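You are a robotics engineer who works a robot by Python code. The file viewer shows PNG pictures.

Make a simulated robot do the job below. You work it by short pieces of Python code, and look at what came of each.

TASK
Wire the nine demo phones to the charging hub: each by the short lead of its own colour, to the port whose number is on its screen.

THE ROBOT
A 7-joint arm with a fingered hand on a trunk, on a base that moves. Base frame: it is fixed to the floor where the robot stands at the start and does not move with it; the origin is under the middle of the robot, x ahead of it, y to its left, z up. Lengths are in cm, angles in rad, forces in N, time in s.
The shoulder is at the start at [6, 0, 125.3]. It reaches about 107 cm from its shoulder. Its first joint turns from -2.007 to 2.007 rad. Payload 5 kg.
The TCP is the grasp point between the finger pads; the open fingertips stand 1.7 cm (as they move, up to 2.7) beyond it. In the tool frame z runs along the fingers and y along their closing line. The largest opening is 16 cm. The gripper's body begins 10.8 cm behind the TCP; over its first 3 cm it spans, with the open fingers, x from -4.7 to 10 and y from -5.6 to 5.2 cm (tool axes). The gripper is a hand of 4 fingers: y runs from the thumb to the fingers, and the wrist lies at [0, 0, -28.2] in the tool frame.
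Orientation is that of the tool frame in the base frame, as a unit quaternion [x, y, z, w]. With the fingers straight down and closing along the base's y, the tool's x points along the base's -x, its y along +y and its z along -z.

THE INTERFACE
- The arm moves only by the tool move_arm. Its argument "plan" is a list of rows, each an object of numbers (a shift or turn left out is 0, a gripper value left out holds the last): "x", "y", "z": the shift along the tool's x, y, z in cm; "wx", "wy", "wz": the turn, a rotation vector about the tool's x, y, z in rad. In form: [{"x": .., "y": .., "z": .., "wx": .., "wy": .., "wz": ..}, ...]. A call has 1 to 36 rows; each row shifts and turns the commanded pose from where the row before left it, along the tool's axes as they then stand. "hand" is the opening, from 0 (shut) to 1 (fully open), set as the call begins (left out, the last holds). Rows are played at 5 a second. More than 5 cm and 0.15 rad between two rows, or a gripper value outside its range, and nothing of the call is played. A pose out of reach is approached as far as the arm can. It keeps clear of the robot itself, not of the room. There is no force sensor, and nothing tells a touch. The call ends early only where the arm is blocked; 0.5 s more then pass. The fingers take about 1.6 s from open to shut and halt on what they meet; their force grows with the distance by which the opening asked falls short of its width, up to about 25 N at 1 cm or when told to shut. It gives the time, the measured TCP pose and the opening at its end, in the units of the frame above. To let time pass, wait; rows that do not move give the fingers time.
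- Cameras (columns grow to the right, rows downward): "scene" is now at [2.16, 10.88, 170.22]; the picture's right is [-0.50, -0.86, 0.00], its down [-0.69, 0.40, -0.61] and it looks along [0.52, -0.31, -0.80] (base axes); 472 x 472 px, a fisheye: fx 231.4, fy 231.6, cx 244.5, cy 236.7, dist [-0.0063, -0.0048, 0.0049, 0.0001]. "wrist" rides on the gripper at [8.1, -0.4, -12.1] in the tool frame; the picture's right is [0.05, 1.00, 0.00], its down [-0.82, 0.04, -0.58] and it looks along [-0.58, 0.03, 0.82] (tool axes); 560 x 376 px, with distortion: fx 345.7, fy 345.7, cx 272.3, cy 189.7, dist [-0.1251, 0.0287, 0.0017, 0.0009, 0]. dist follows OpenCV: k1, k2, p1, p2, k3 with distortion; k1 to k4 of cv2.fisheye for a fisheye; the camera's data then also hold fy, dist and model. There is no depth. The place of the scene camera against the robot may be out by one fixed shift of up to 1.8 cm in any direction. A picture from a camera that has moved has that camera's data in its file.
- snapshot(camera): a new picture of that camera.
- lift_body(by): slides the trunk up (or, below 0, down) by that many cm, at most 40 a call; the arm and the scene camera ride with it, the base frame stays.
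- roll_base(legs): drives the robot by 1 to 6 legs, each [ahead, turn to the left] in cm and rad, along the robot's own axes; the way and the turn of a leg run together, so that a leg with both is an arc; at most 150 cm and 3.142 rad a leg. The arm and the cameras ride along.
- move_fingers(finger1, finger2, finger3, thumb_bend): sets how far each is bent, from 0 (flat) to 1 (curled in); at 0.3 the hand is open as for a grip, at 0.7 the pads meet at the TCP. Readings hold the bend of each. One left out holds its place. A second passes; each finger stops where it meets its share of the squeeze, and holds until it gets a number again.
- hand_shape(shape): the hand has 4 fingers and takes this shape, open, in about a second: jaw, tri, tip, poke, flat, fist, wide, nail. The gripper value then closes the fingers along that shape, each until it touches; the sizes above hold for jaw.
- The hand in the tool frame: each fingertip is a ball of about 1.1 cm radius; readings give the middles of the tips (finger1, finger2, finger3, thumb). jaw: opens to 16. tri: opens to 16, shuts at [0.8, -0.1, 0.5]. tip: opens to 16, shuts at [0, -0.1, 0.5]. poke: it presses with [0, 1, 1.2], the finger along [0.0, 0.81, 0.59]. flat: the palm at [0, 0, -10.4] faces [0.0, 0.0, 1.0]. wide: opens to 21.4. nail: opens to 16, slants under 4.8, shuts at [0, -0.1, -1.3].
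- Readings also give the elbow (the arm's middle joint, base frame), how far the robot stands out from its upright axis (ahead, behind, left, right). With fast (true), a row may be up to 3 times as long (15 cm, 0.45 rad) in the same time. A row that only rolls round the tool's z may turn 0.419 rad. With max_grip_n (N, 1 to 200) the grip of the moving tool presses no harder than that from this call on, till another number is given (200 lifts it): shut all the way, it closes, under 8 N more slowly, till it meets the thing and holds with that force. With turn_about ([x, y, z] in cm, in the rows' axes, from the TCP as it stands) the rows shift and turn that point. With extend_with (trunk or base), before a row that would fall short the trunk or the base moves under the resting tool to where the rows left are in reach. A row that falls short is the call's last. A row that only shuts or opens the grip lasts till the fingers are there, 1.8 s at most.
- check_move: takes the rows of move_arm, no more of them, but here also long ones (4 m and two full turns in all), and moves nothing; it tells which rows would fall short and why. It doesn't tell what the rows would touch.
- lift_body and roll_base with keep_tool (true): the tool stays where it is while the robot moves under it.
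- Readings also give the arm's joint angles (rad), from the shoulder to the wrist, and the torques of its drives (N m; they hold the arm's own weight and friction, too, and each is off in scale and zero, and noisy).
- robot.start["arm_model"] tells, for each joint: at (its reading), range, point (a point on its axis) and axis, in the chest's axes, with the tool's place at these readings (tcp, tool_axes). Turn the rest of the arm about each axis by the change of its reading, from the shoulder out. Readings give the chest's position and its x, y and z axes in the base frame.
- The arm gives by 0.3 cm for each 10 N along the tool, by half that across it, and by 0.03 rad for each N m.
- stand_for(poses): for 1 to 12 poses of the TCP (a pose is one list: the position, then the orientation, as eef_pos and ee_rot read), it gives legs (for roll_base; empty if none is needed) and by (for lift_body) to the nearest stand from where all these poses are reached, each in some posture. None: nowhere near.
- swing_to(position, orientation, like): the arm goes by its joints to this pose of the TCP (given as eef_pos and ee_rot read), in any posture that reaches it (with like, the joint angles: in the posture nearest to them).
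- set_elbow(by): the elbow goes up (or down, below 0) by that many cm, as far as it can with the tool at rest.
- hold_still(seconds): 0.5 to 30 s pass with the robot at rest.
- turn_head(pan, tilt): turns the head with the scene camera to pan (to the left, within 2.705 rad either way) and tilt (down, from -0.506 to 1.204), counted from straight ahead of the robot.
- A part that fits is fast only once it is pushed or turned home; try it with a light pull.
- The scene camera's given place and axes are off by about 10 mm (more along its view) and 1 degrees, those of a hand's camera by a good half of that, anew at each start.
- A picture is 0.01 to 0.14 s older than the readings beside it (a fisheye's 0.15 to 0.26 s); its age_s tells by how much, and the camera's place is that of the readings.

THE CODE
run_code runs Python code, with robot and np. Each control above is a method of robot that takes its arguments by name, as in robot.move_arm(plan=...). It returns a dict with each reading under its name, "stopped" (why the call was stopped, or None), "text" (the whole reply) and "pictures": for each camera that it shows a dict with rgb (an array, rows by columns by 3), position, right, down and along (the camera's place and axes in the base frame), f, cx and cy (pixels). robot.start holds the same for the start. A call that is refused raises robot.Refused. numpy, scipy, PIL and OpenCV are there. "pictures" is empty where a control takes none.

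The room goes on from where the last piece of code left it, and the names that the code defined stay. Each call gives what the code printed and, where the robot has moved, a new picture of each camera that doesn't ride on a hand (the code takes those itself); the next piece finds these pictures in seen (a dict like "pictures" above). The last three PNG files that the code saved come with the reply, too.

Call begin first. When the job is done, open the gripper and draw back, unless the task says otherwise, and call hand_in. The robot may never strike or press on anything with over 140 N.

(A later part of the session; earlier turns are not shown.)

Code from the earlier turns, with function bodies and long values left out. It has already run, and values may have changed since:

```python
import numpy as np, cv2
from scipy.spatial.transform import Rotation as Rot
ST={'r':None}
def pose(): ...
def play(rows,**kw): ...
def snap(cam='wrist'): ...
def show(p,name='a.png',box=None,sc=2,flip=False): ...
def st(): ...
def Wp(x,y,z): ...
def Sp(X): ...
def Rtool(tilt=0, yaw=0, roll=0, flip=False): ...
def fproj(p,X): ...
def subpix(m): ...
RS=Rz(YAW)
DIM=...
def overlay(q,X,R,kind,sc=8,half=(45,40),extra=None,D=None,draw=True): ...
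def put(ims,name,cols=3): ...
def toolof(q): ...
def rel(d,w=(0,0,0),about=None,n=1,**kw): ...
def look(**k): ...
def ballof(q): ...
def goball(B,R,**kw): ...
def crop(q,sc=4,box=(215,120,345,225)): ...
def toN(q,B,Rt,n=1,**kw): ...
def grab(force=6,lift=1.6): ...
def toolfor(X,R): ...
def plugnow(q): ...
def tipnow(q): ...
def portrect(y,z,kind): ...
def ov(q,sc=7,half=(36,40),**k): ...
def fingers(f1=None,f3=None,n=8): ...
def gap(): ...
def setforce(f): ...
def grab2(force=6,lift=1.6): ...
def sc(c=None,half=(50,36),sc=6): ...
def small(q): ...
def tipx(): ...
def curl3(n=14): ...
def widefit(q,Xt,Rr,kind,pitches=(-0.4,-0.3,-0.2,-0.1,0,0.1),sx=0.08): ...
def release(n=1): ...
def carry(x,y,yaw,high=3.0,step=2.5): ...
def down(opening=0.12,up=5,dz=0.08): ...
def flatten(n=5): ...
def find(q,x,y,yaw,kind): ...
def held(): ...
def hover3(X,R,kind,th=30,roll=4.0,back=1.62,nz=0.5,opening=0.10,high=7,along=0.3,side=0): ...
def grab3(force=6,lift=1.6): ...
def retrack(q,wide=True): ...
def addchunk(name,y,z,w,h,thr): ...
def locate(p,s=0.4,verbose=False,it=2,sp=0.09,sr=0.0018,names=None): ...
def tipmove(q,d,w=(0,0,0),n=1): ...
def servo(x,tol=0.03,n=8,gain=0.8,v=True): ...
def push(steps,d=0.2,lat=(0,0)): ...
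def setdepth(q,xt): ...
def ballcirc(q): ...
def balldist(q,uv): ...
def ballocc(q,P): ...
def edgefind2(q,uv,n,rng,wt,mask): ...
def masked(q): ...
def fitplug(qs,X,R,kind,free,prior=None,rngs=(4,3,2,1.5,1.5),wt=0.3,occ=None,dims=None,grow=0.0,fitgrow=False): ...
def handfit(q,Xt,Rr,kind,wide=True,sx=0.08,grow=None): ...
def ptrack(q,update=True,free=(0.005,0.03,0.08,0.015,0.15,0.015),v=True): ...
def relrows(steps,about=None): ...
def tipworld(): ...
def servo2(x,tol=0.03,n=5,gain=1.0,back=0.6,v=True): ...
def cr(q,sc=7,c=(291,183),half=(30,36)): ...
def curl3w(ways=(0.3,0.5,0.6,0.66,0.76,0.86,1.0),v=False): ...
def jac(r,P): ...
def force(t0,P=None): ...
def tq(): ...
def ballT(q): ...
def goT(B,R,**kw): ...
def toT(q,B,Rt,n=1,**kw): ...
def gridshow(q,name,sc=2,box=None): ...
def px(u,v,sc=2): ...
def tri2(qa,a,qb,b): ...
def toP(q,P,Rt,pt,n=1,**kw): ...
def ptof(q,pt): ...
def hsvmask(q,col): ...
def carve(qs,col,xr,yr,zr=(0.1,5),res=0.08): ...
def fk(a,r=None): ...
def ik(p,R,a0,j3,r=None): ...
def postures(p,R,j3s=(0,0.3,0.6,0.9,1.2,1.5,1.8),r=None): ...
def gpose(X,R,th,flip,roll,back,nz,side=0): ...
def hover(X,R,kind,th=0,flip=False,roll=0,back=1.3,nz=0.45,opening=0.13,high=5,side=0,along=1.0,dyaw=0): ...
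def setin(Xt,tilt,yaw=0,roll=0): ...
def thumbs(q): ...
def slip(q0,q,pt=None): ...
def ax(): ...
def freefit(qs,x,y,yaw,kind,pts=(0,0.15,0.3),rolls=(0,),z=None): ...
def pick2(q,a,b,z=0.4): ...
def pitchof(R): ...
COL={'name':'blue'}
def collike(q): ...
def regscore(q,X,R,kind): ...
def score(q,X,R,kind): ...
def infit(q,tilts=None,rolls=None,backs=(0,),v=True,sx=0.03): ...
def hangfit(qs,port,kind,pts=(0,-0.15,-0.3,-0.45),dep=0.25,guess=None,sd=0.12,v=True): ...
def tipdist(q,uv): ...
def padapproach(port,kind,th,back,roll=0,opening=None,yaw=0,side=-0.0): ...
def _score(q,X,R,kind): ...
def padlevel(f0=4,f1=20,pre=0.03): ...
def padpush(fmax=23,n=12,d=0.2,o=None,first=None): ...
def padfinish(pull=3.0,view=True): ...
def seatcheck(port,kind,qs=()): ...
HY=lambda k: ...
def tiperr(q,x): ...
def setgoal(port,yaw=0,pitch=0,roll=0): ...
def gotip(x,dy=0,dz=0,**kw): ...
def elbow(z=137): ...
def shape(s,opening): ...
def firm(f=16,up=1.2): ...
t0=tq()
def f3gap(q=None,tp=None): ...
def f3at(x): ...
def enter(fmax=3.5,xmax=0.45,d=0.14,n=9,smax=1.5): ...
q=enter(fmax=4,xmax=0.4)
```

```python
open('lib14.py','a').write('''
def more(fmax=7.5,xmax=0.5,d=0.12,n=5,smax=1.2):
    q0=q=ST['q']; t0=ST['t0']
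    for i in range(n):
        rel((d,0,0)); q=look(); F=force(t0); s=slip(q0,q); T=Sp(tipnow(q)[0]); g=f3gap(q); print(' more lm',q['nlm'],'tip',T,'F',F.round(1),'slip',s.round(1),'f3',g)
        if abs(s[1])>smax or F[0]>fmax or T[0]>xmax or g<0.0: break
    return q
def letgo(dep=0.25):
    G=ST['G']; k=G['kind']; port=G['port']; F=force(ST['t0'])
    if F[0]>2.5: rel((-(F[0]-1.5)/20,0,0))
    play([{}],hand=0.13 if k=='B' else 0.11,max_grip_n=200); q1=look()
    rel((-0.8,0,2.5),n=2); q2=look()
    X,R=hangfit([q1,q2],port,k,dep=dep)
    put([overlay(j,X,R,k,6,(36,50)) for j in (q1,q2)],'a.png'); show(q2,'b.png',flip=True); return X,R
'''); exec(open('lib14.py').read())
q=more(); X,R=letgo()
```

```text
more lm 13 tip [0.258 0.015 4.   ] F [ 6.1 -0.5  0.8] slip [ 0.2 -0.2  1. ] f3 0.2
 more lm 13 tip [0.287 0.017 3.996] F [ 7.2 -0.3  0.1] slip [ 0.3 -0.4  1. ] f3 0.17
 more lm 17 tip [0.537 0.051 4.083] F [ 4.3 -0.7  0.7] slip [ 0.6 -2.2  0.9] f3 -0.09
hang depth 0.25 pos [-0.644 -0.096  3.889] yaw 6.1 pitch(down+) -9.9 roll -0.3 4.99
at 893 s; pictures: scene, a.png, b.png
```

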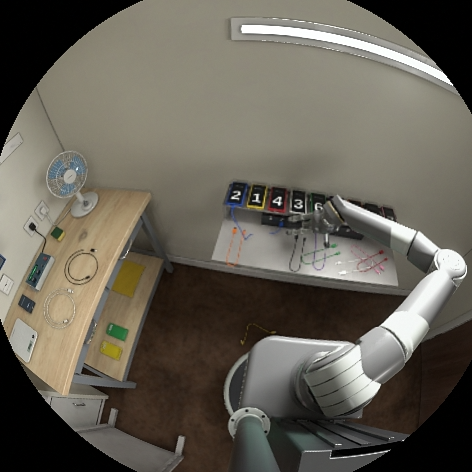

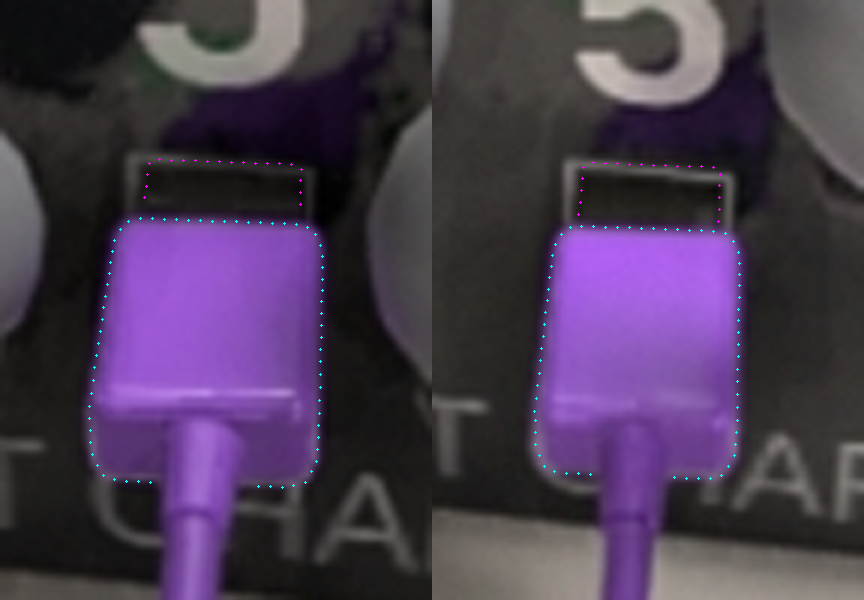

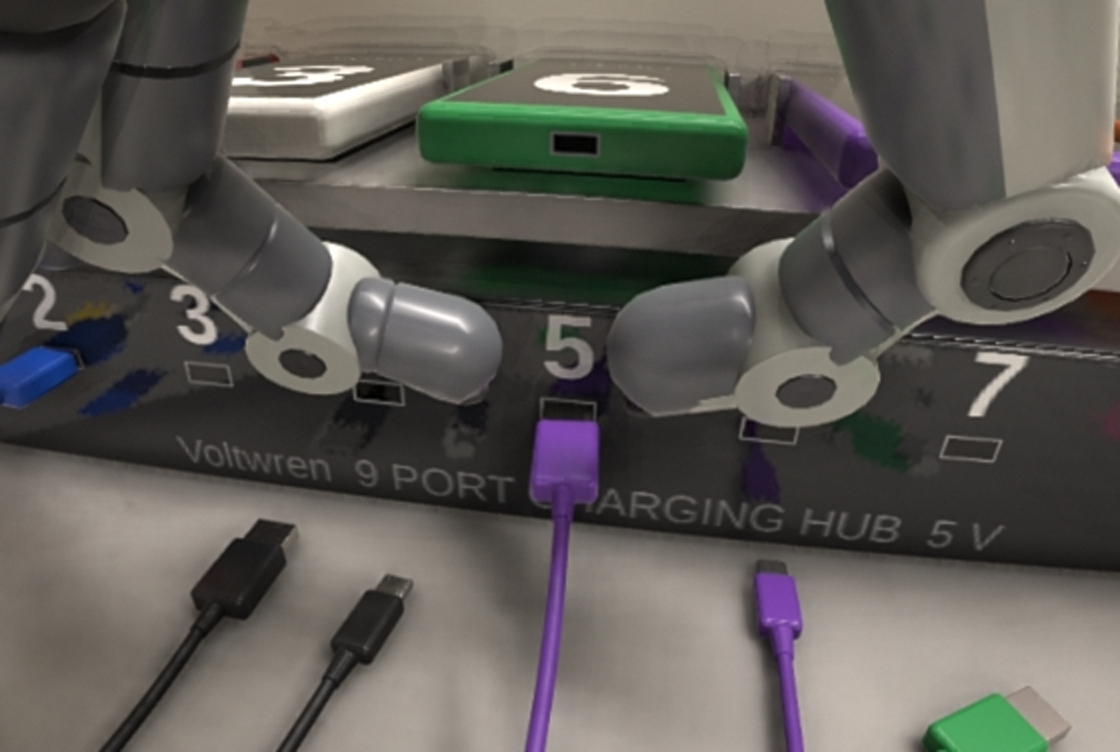

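```python
HANG={'purple':(5,ST['hang'].copy())}
COL['name']='black'
goball(Wp(-7,3,9),Rtool(np.radians(13),0,0)); goball(Wp(-6,7.8,8),Rtool(np.radians(13),0,0)); q=look(); X,R=find(q,-2.7,7.8,0,'B')
X,R=hover(X,R,'B',th=13,roll=0.5,back=1.5,nz=0.55,opening=0.125,high=4); print(f3gap(ST['q']))
```

```text
found pos [-2.841  7.879  0.386] yaw -1.6 pitch(down+) 1.4 roll 0.0 7.14
far  pos [-2.823  7.87   0.358] yaw -1.9 pitch(down+) 0.6 roll -0.4 7.11
near pos [-2.777  7.878  0.339] yaw -1.5 pitch(down+) 0.0 roll -0.1 6.53
hover lm 10 N [-4.242  7.886  1.509] tq [-24.15, 12.0, -0.28, -0.21, -0.36, -0.1] f2 [2.04, -1.09] th [-2.33, -1.3] idle [12.44, -1.44] [12.46, -1.43] w 2.02
0.12
at 896 s; pictures: scene, a.png, b.png
```

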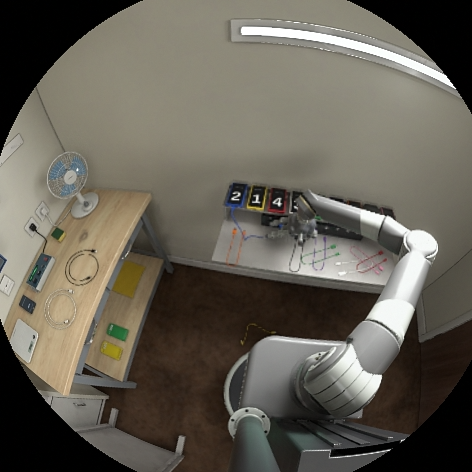

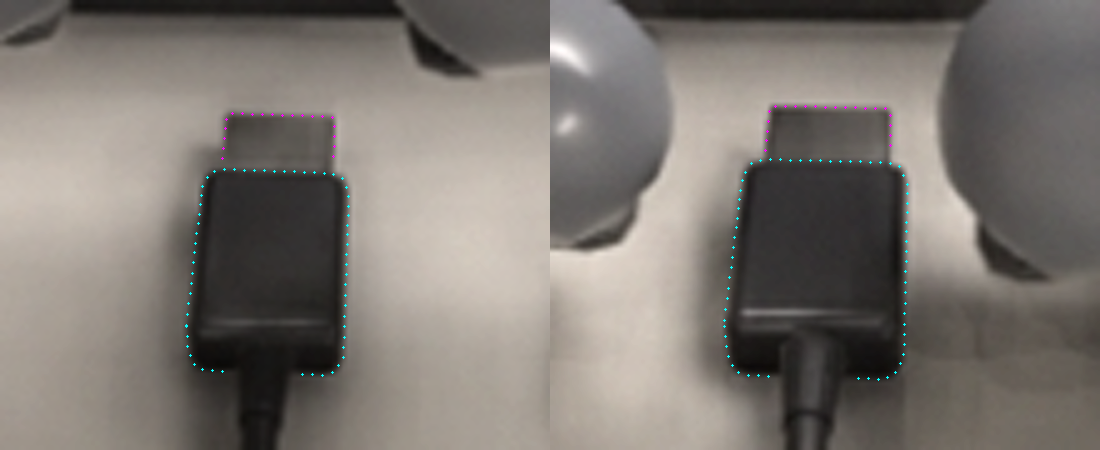

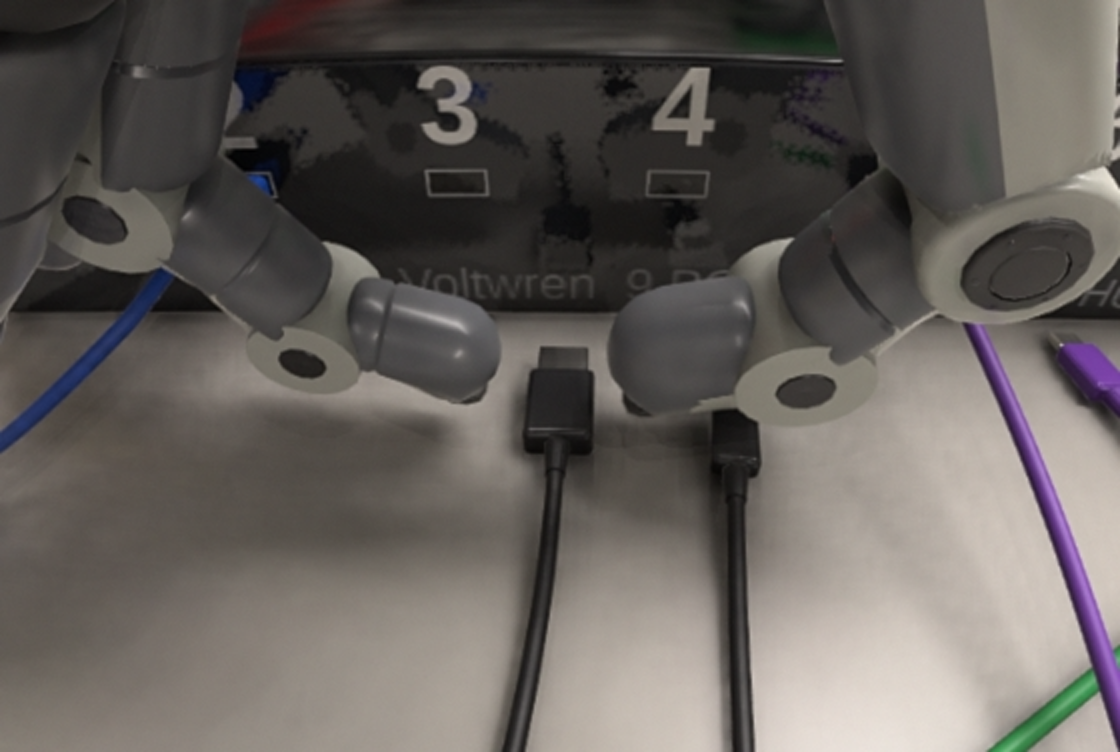

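```python
open('lib14.py','a').write('''
def grab(force_=6,lift=(0,0,1.6)):
    G=ST['G']; B,Rt=gpose(G['X'],G['R'],G['th'],G['flip'],G['roll'],G['back'],G['nz'],G['side']); t0=tq()
    toN(ST['q'],B,Rt,n=2); q0=look(); d=(B-ballof(q0)[0])@RS; F=force(t0)
    if q0['nlm']>=3 and F[2]>-2 and (abs(d[:2]).max()>0.2 or abs(d[2])>0.1): toN(q0,B-RS@(d*0.35),Rt); q0=look(); F=force(t0)
    print('down lm',q0['nlm'],'N',Sp(ballof(q0)[0]),'err',((B-ballof(q0)[0])@RS).round(2),'F',F.round(1))
    play([{}],hand=0.0,max_grip_n=force_); q1=snap(); w1=ST['r']['gripper_width']
    rel(lift,n=max(1,int(round(np.linalg.norm(lift)/0.8)))); q2=look(); print('width',w1,ST['r']['gripper_width'],'held',held())
    G['q']=(q0,q1,q2); put([crop(q) for q in (q0,q1,q2)],'c.png'); show(q2,'b.png',flip=True)
def held():
    w=gap() if ST['r']['shape']=='fingers' else ST['r']['gripper_width']
    return (0.45<w<1.15) if ST['G']['kind']=='B' else (0.0<w<0.6)
'''); exec(open('lib14.py').read())
G=ST['G']; G['dyaw']=7; B,Rt=gpose(G['X'],G['R'],13,False,0.5,1.5,0.55); toN(ST['q'],B+[0,0,0.9],Rt,n=2); q=look(); print(f3gap(q))
grab(6,(-1.2,0,1.8)); q=firm(14,up=0.6); put([ov(q)],'a.png'); show(q,'b.png',flip=True)
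```

```text
1.84
down lm 12 N [-4.255  7.794  0.633] err [-0.02  0.12 -0.08] F [-0.2 -0.   0.9]
width 0.63 0.6 held True
  guess in tool [-1.377 -0.14   0.514] tilt 12.8 yaw 0.0 roll -2.0
  infit in tool [-1.41  -0.035  0.518] tilt 13.0 yaw 0.6 roll 1.5 5.5 reg 0.74
  gap 0.8 pos [-3.95   8.031  2.645] yaw 6.0 pitch(down+) 0.2 roll 1.8
at 906 s; pictures: scene, c.png, a.png, b.png
```

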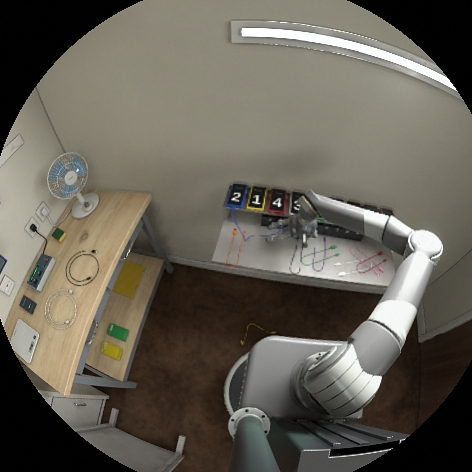

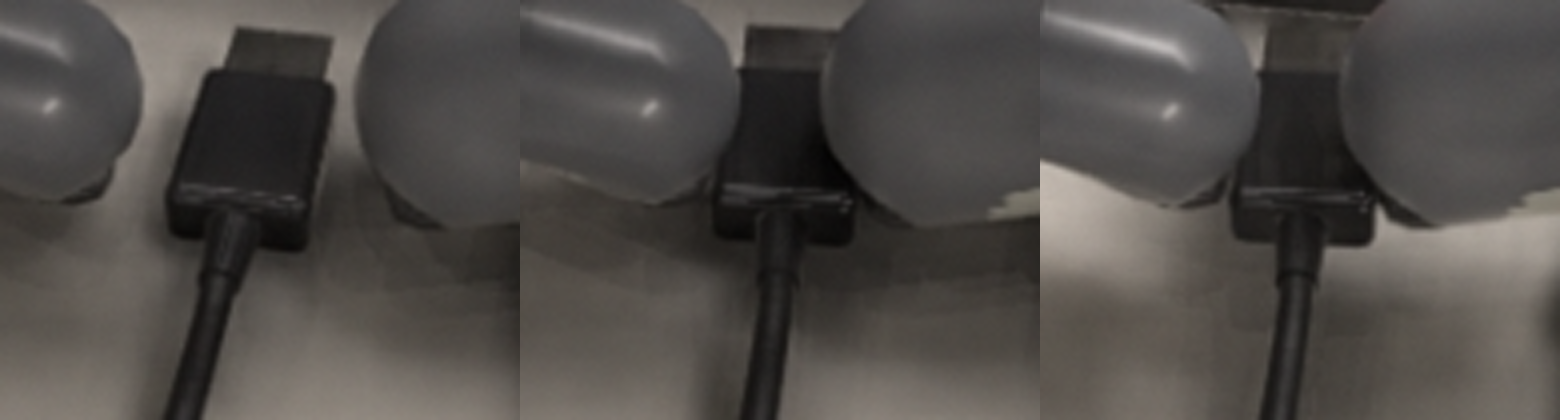

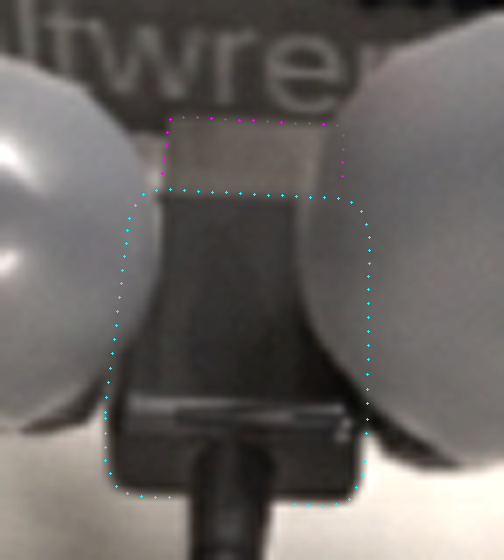

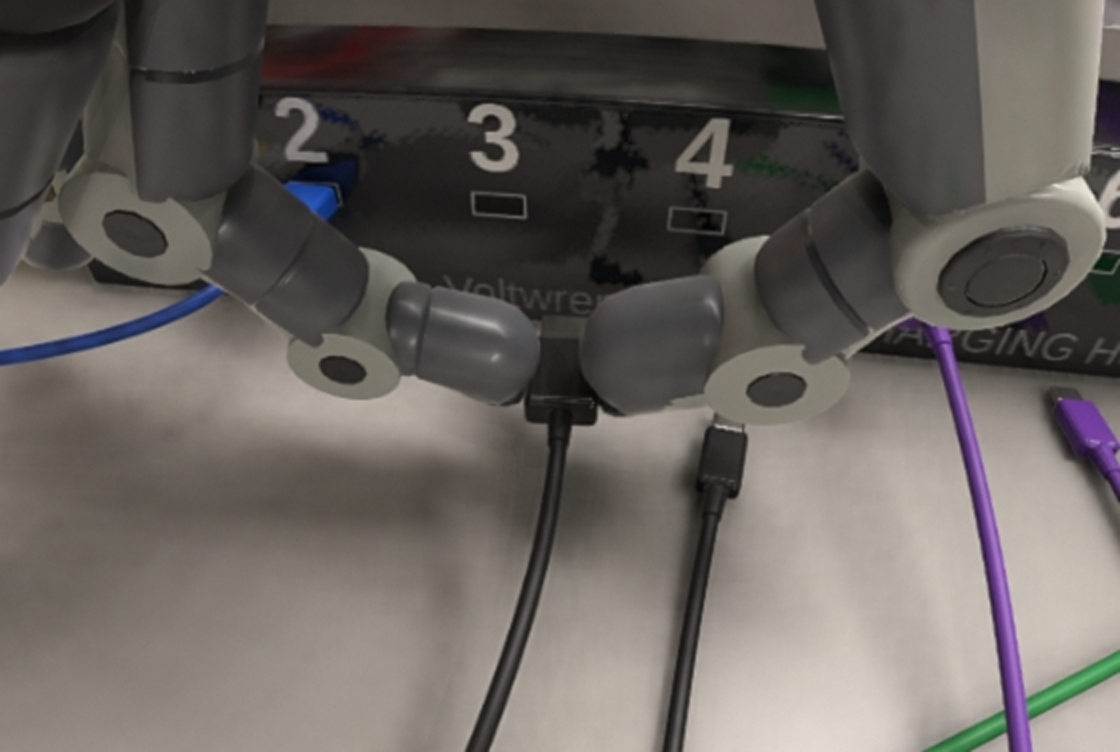

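```python
open('lib14.py','a').write('''
def tohub(k,yaw=7.5,pitch=-10,roll=None,refit_=True):
    G=ST['G']; r=Rot.from_matrix(np.diag([-1.,1,-1])@G['Rr']).as_euler('YZX',degrees=True)[2]
    setgoal((HY(k),4.0),yaw,pitch,float(np.clip(r+1,-2.5,2.5)) if roll is None else roll); print('f3 at 0.3:',f3at(0.3))
    gotip(-3.0,dz=1.0); gotip(-2.0); q=look()
    if refit_: infit(q,tilts=(0,-3),rolls=(0,))
    gotip(-1.0); q=servo2(-0.35,tol=0.06,n=3); put([ov(q),ov(q,draw=False)],'c.png'); show(q,'b.png',flip=True); return q
'''); exec(open('lib14.py').read())
q=tohub(3,refit_=False); q=enter(fmax=5.5,xmax=0.42)
```

```text
f3 at 0.3: 0.37
  servo 0 lm 4 tip [-1.044 10.548  4.119] rot [-0.1  0.1 -0.1]
  servo 1 lm 3 tip [-0.275 10.301  3.95 ] rot [-0.1  0.1  0. ]
  servo 2 lm 3 tip [-0.465 10.317  3.983] rot [-0.1  0.2 -0. ]
  servo 3 lm 3 tip [-0.326 10.424  3.974] rot [-0.1  0.1 -0.1]
 enter lm 3 tip [-0.177 10.416  3.936] F [-0.9  0.2  0.8] slip [ 0.1 -0.8  0.9] f3 0.86
 enter lm 2 tip [-0.061 10.434  3.993] F [-1.2 -0.2  1.7] slip [ 0.1 -3.2  0.8] f3 0.74
at 913 s; pictures: scene, c.png, b.png, a.png
```

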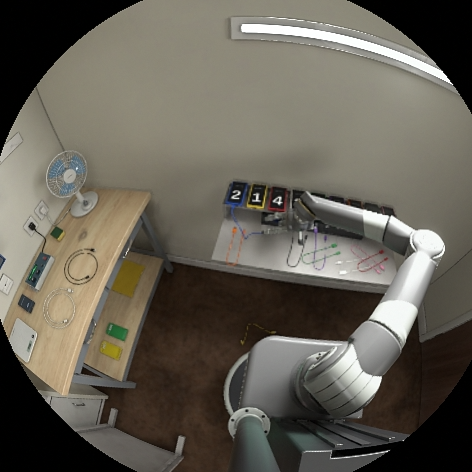

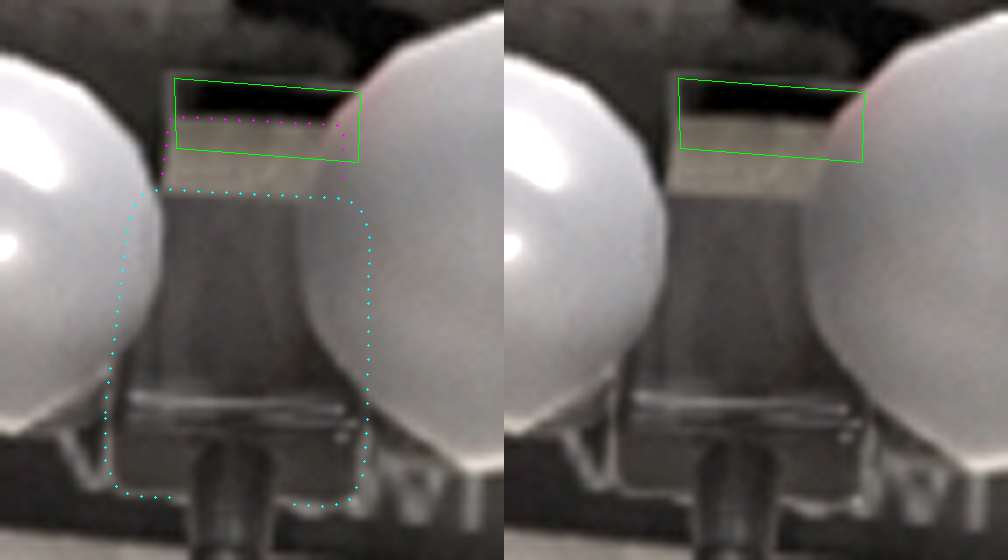

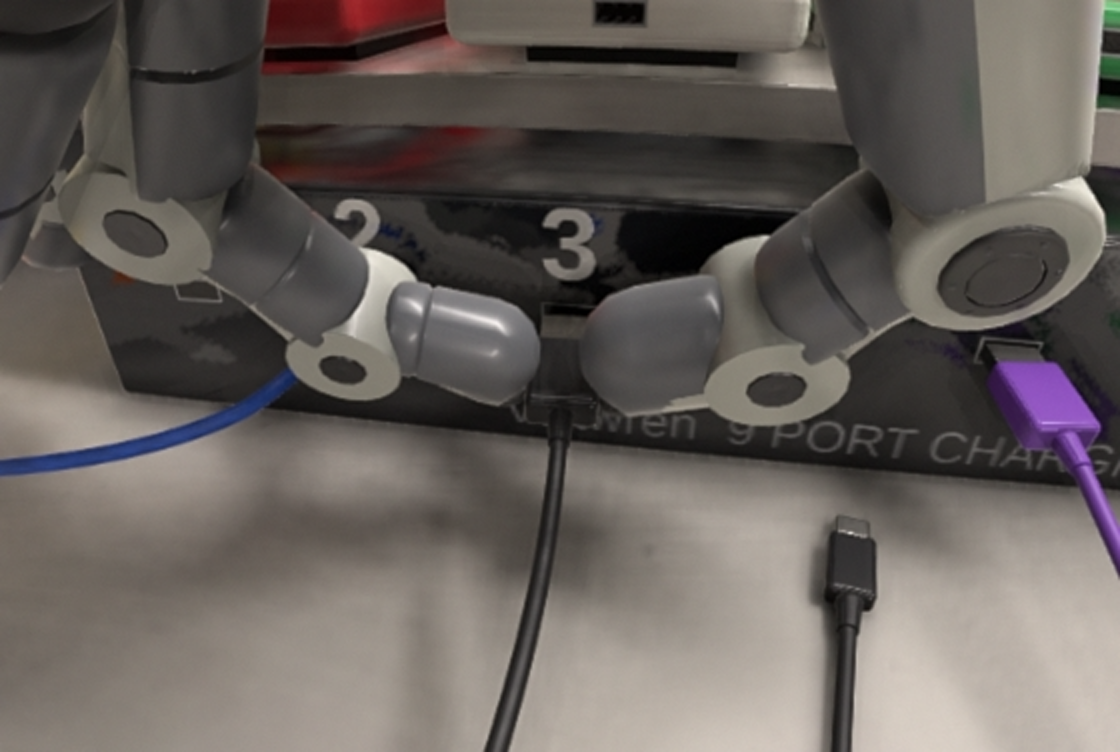

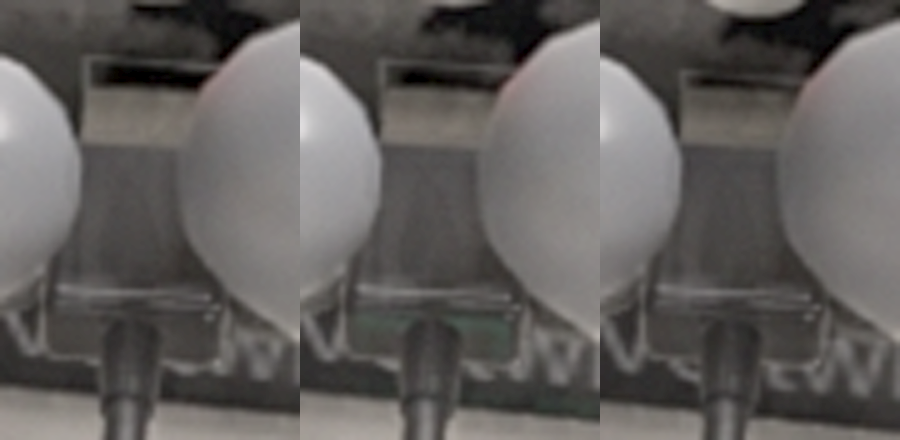

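```python
open('lib14.py','a').write('''
def slip(q0,q,pt=None):
    G=ST['G']; D=DIM[G['kind']]; X,R=plugnow(q0); c=fproj(q0,X+R@np.array([-D['L'],0,D['H']*0.2]))[0].round().astype(int)
    w=int(D['W']*12.5*0.7); h=5 if G['kind']=='S' else 6; m=7
    f=lambda k:cv2.resize(k.astype(np.float32),None,fx=4,fy=4,interpolation=cv2.INTER_CUBIC)
    a=f(q0['rgb'][c[1]-h:c[1]+h,c[0]-w:c[0]+w]); b=f(q['rgb'][c[1]-h-m:c[1]+h+m,c[0]-w-m:c[0]+w+m])
    s=subpix(cv2.matchTemplate(b,a,cv2.TM_CCOEFF_NORMED))
    return np.array([9,9,0.]) if s is None else np.array([s[0]/4,s[1]/4,s[2]])
def enter(fmax=5.5,xmax=0.42,d=0.13,n=10,smax=1.8,t0=None):
    G=ST['G']; q0=q=ST['q']; ST['t0']=t0=tq() if t0 is None else t0; o=[]; c=tuple(fproj(q,tipnow(q)[0])[0].round().astype(int)-[0,(22 if G['kind']=='B' else 18)]); o.append(cr(q,5,c,(30,44)))
    for i in range(n):
        e=tiperr(q,0)[0][1:]; x=Sp(tipnow(q)[0])[0]; e=np.clip(e*0.45,-0.06,0.06)*(abs(e)>0.06)*(x<0.02)
        rel((d,e[0],e[1])); qp=q; q=look(); F=force(t0); s=slip(qp,q); T=Sp(tipnow(q)[0]); g=f3gap(q); print(' enter lm',q['nlm'],'tip',T,'F',F.round(1),'slip',s.round(1),'f3',g); o.append(cr(q,5,c,(30,44)))
        if (abs(s[1])>smax and T[0]>0.1) or (F[0]>fmax and T[0]>-0.2) or T[0]>xmax or g<-0.05: break
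    put(o[-5:],'a.png',cols=5); return q
'''); exec(open('lib14.py').read())
q=enter(t0=ST['t0'])
```

```text
enter lm 2 tip [ 0.046 10.467  3.996] F [-1.  0.  1.] slip [0.  0.2 0.9] f3 0.61
 enter lm 4 tip [ 0.112 10.489  4.06 ] F [-0.8  0.1  2.5] slip [-0.   0.1  0.9] f3 0.54
 enter lm 4 tip [ 0.189 10.515  4.033] F [2.9 0.5 1.8] slip [ 0.1 -0.1  0.9] f3 0.47
 enter lm 7 tip [ 0.386 10.491  4.042] F [ 2.5 -0.1  1.2] slip [ 0.2 -1.9  0.7] f3 0.3
at 916 s; pictures: scene, a.png
```

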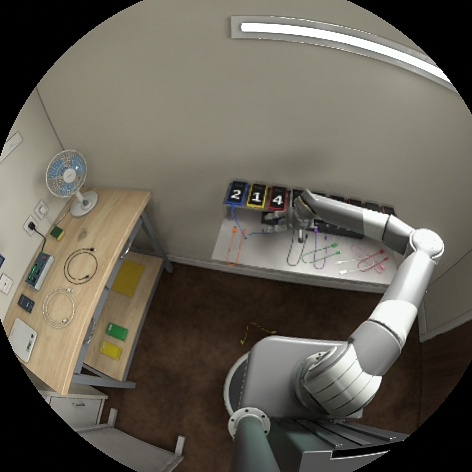

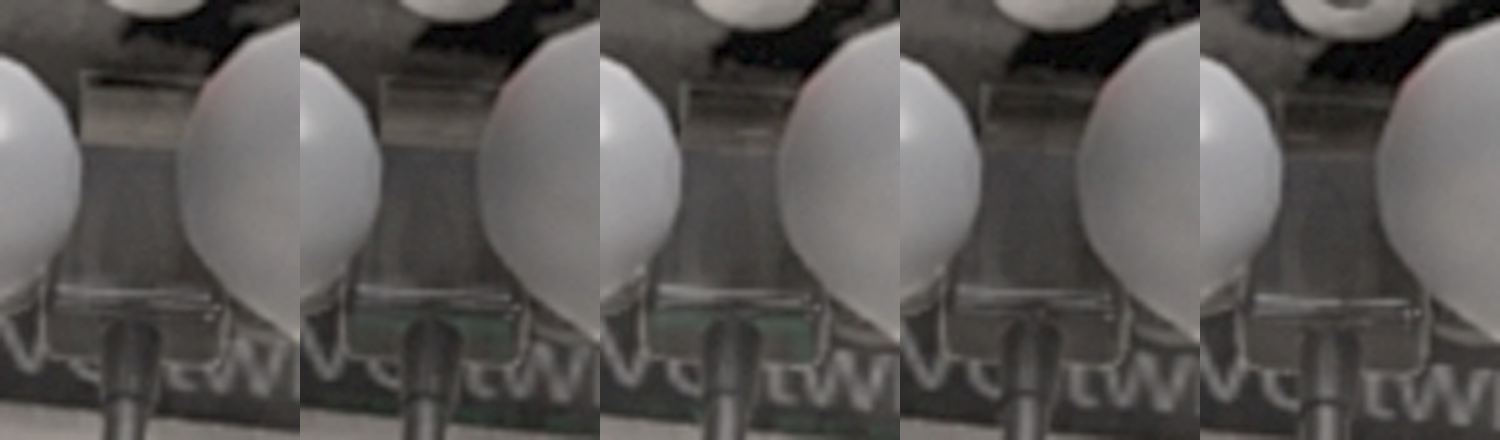

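```python
X,R=letgo(dep=0.22)
```

```text
hang depth 0.24 pos [-0.627 10.376  3.746] yaw 4.3 pitch(down+) -19.7 roll -1.7 3.41
at 918 s; pictures: scene, a.png, b.png
```

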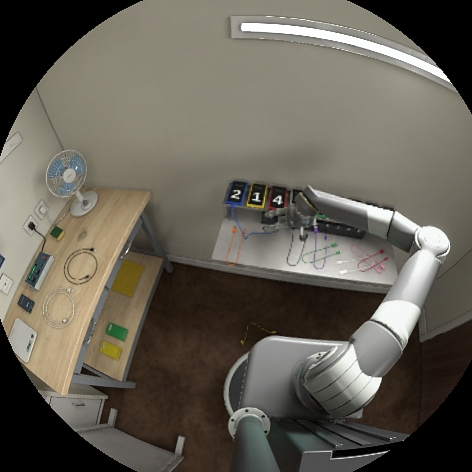

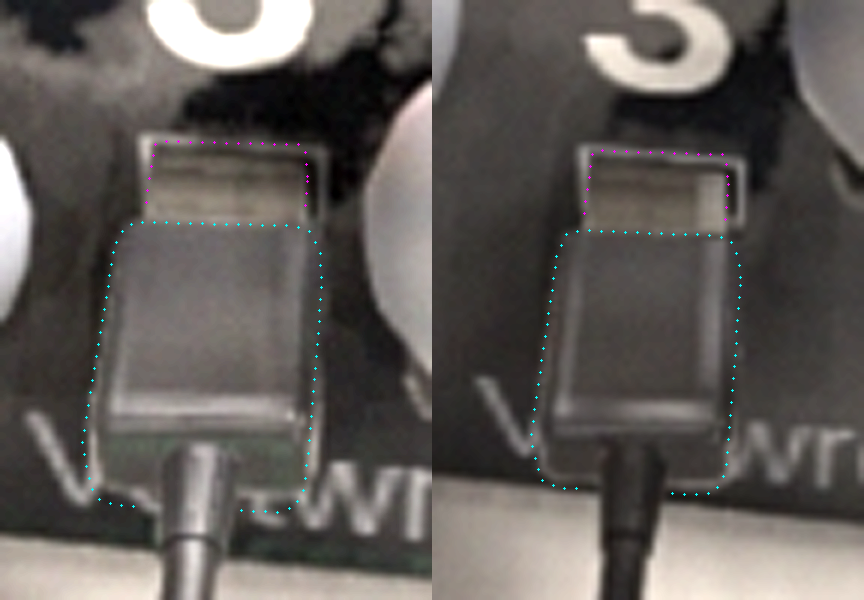

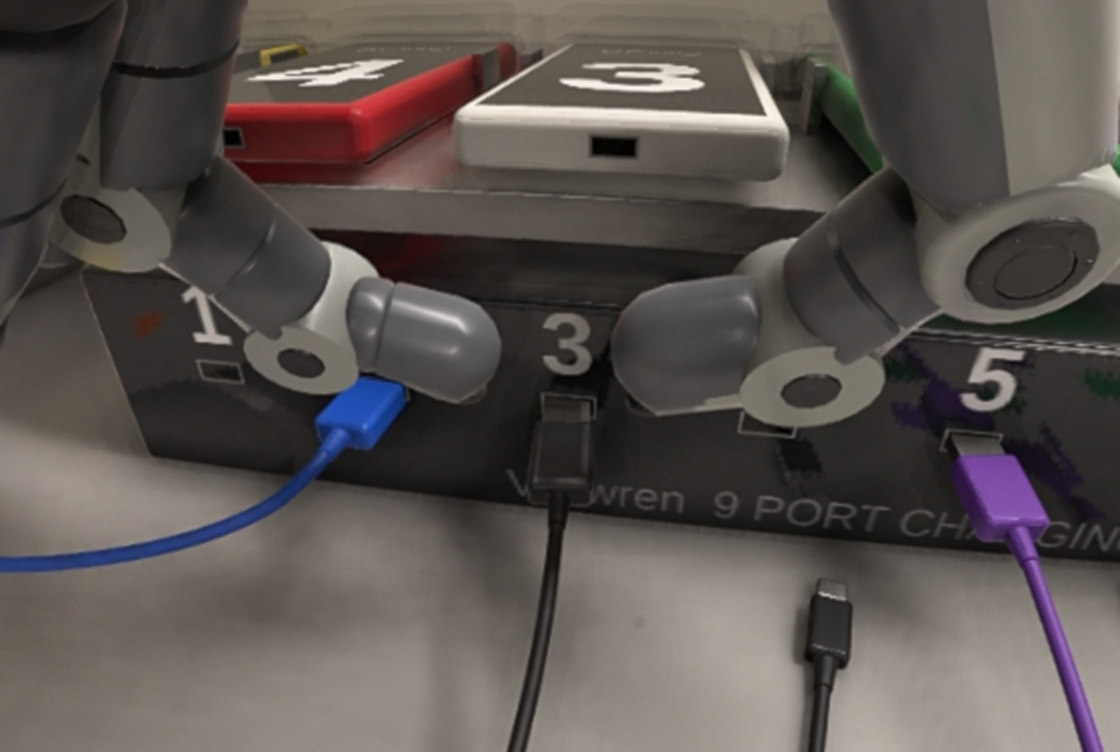

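```python
HANG['black']=(3,ST['hang'].copy()); q=ST['q']
COL['name']='purple'; hangfit([q],(0,4.0),'B',dep=0.25); HANG['purple']=(5,ST['hang'].copy())
COL['name']='black'; ST['hang']=HANG['black'][1].copy()
rel((-3,0,2),n=2); X,R=padapproach((HY(3),4.0),'B',50,1.65,roll=2.5); print(f3gap(ST['q'])); st()
```

```text
hang depth 0.22 pos [-0.678 -0.083  3.885] yaw 6.2 pitch(down+) -8.8 roll -3.0 4.53
goto err [-0.51  0.13  1.45] 0.092
hang depth 0.23 pos [-0.652 10.33   3.794] yaw 4.5 pitch(down+) -15.1 roll 0.8 3.65
hang depth 0.23 pos [-0.652 10.335  3.823] yaw 4.5 pitch(down+) -13.3 roll 3.1 3.48
pads at [-5.297 10.182  6.94 ] err [ 3.04  0.03 -3.5 ] lm 23 [0.536, 1.021, 0.787, 2.176, -2.85, 0.993, 0.44]
3.3
{'clock': 926.7, 'eef_pos': [76.99, -7.4, 92.23], 'gripper_width': 2.59, 'bend': [0.01, 0.64, 0.01, 0.63], 'joint angles': [0.536, 1.021, 0.787, 2.176, -2.85, 0.993, 0.44], 'elbow': [45.44, -27.14, 143.2]}
at 927 s; pictures: scene, a.png, b.png
```

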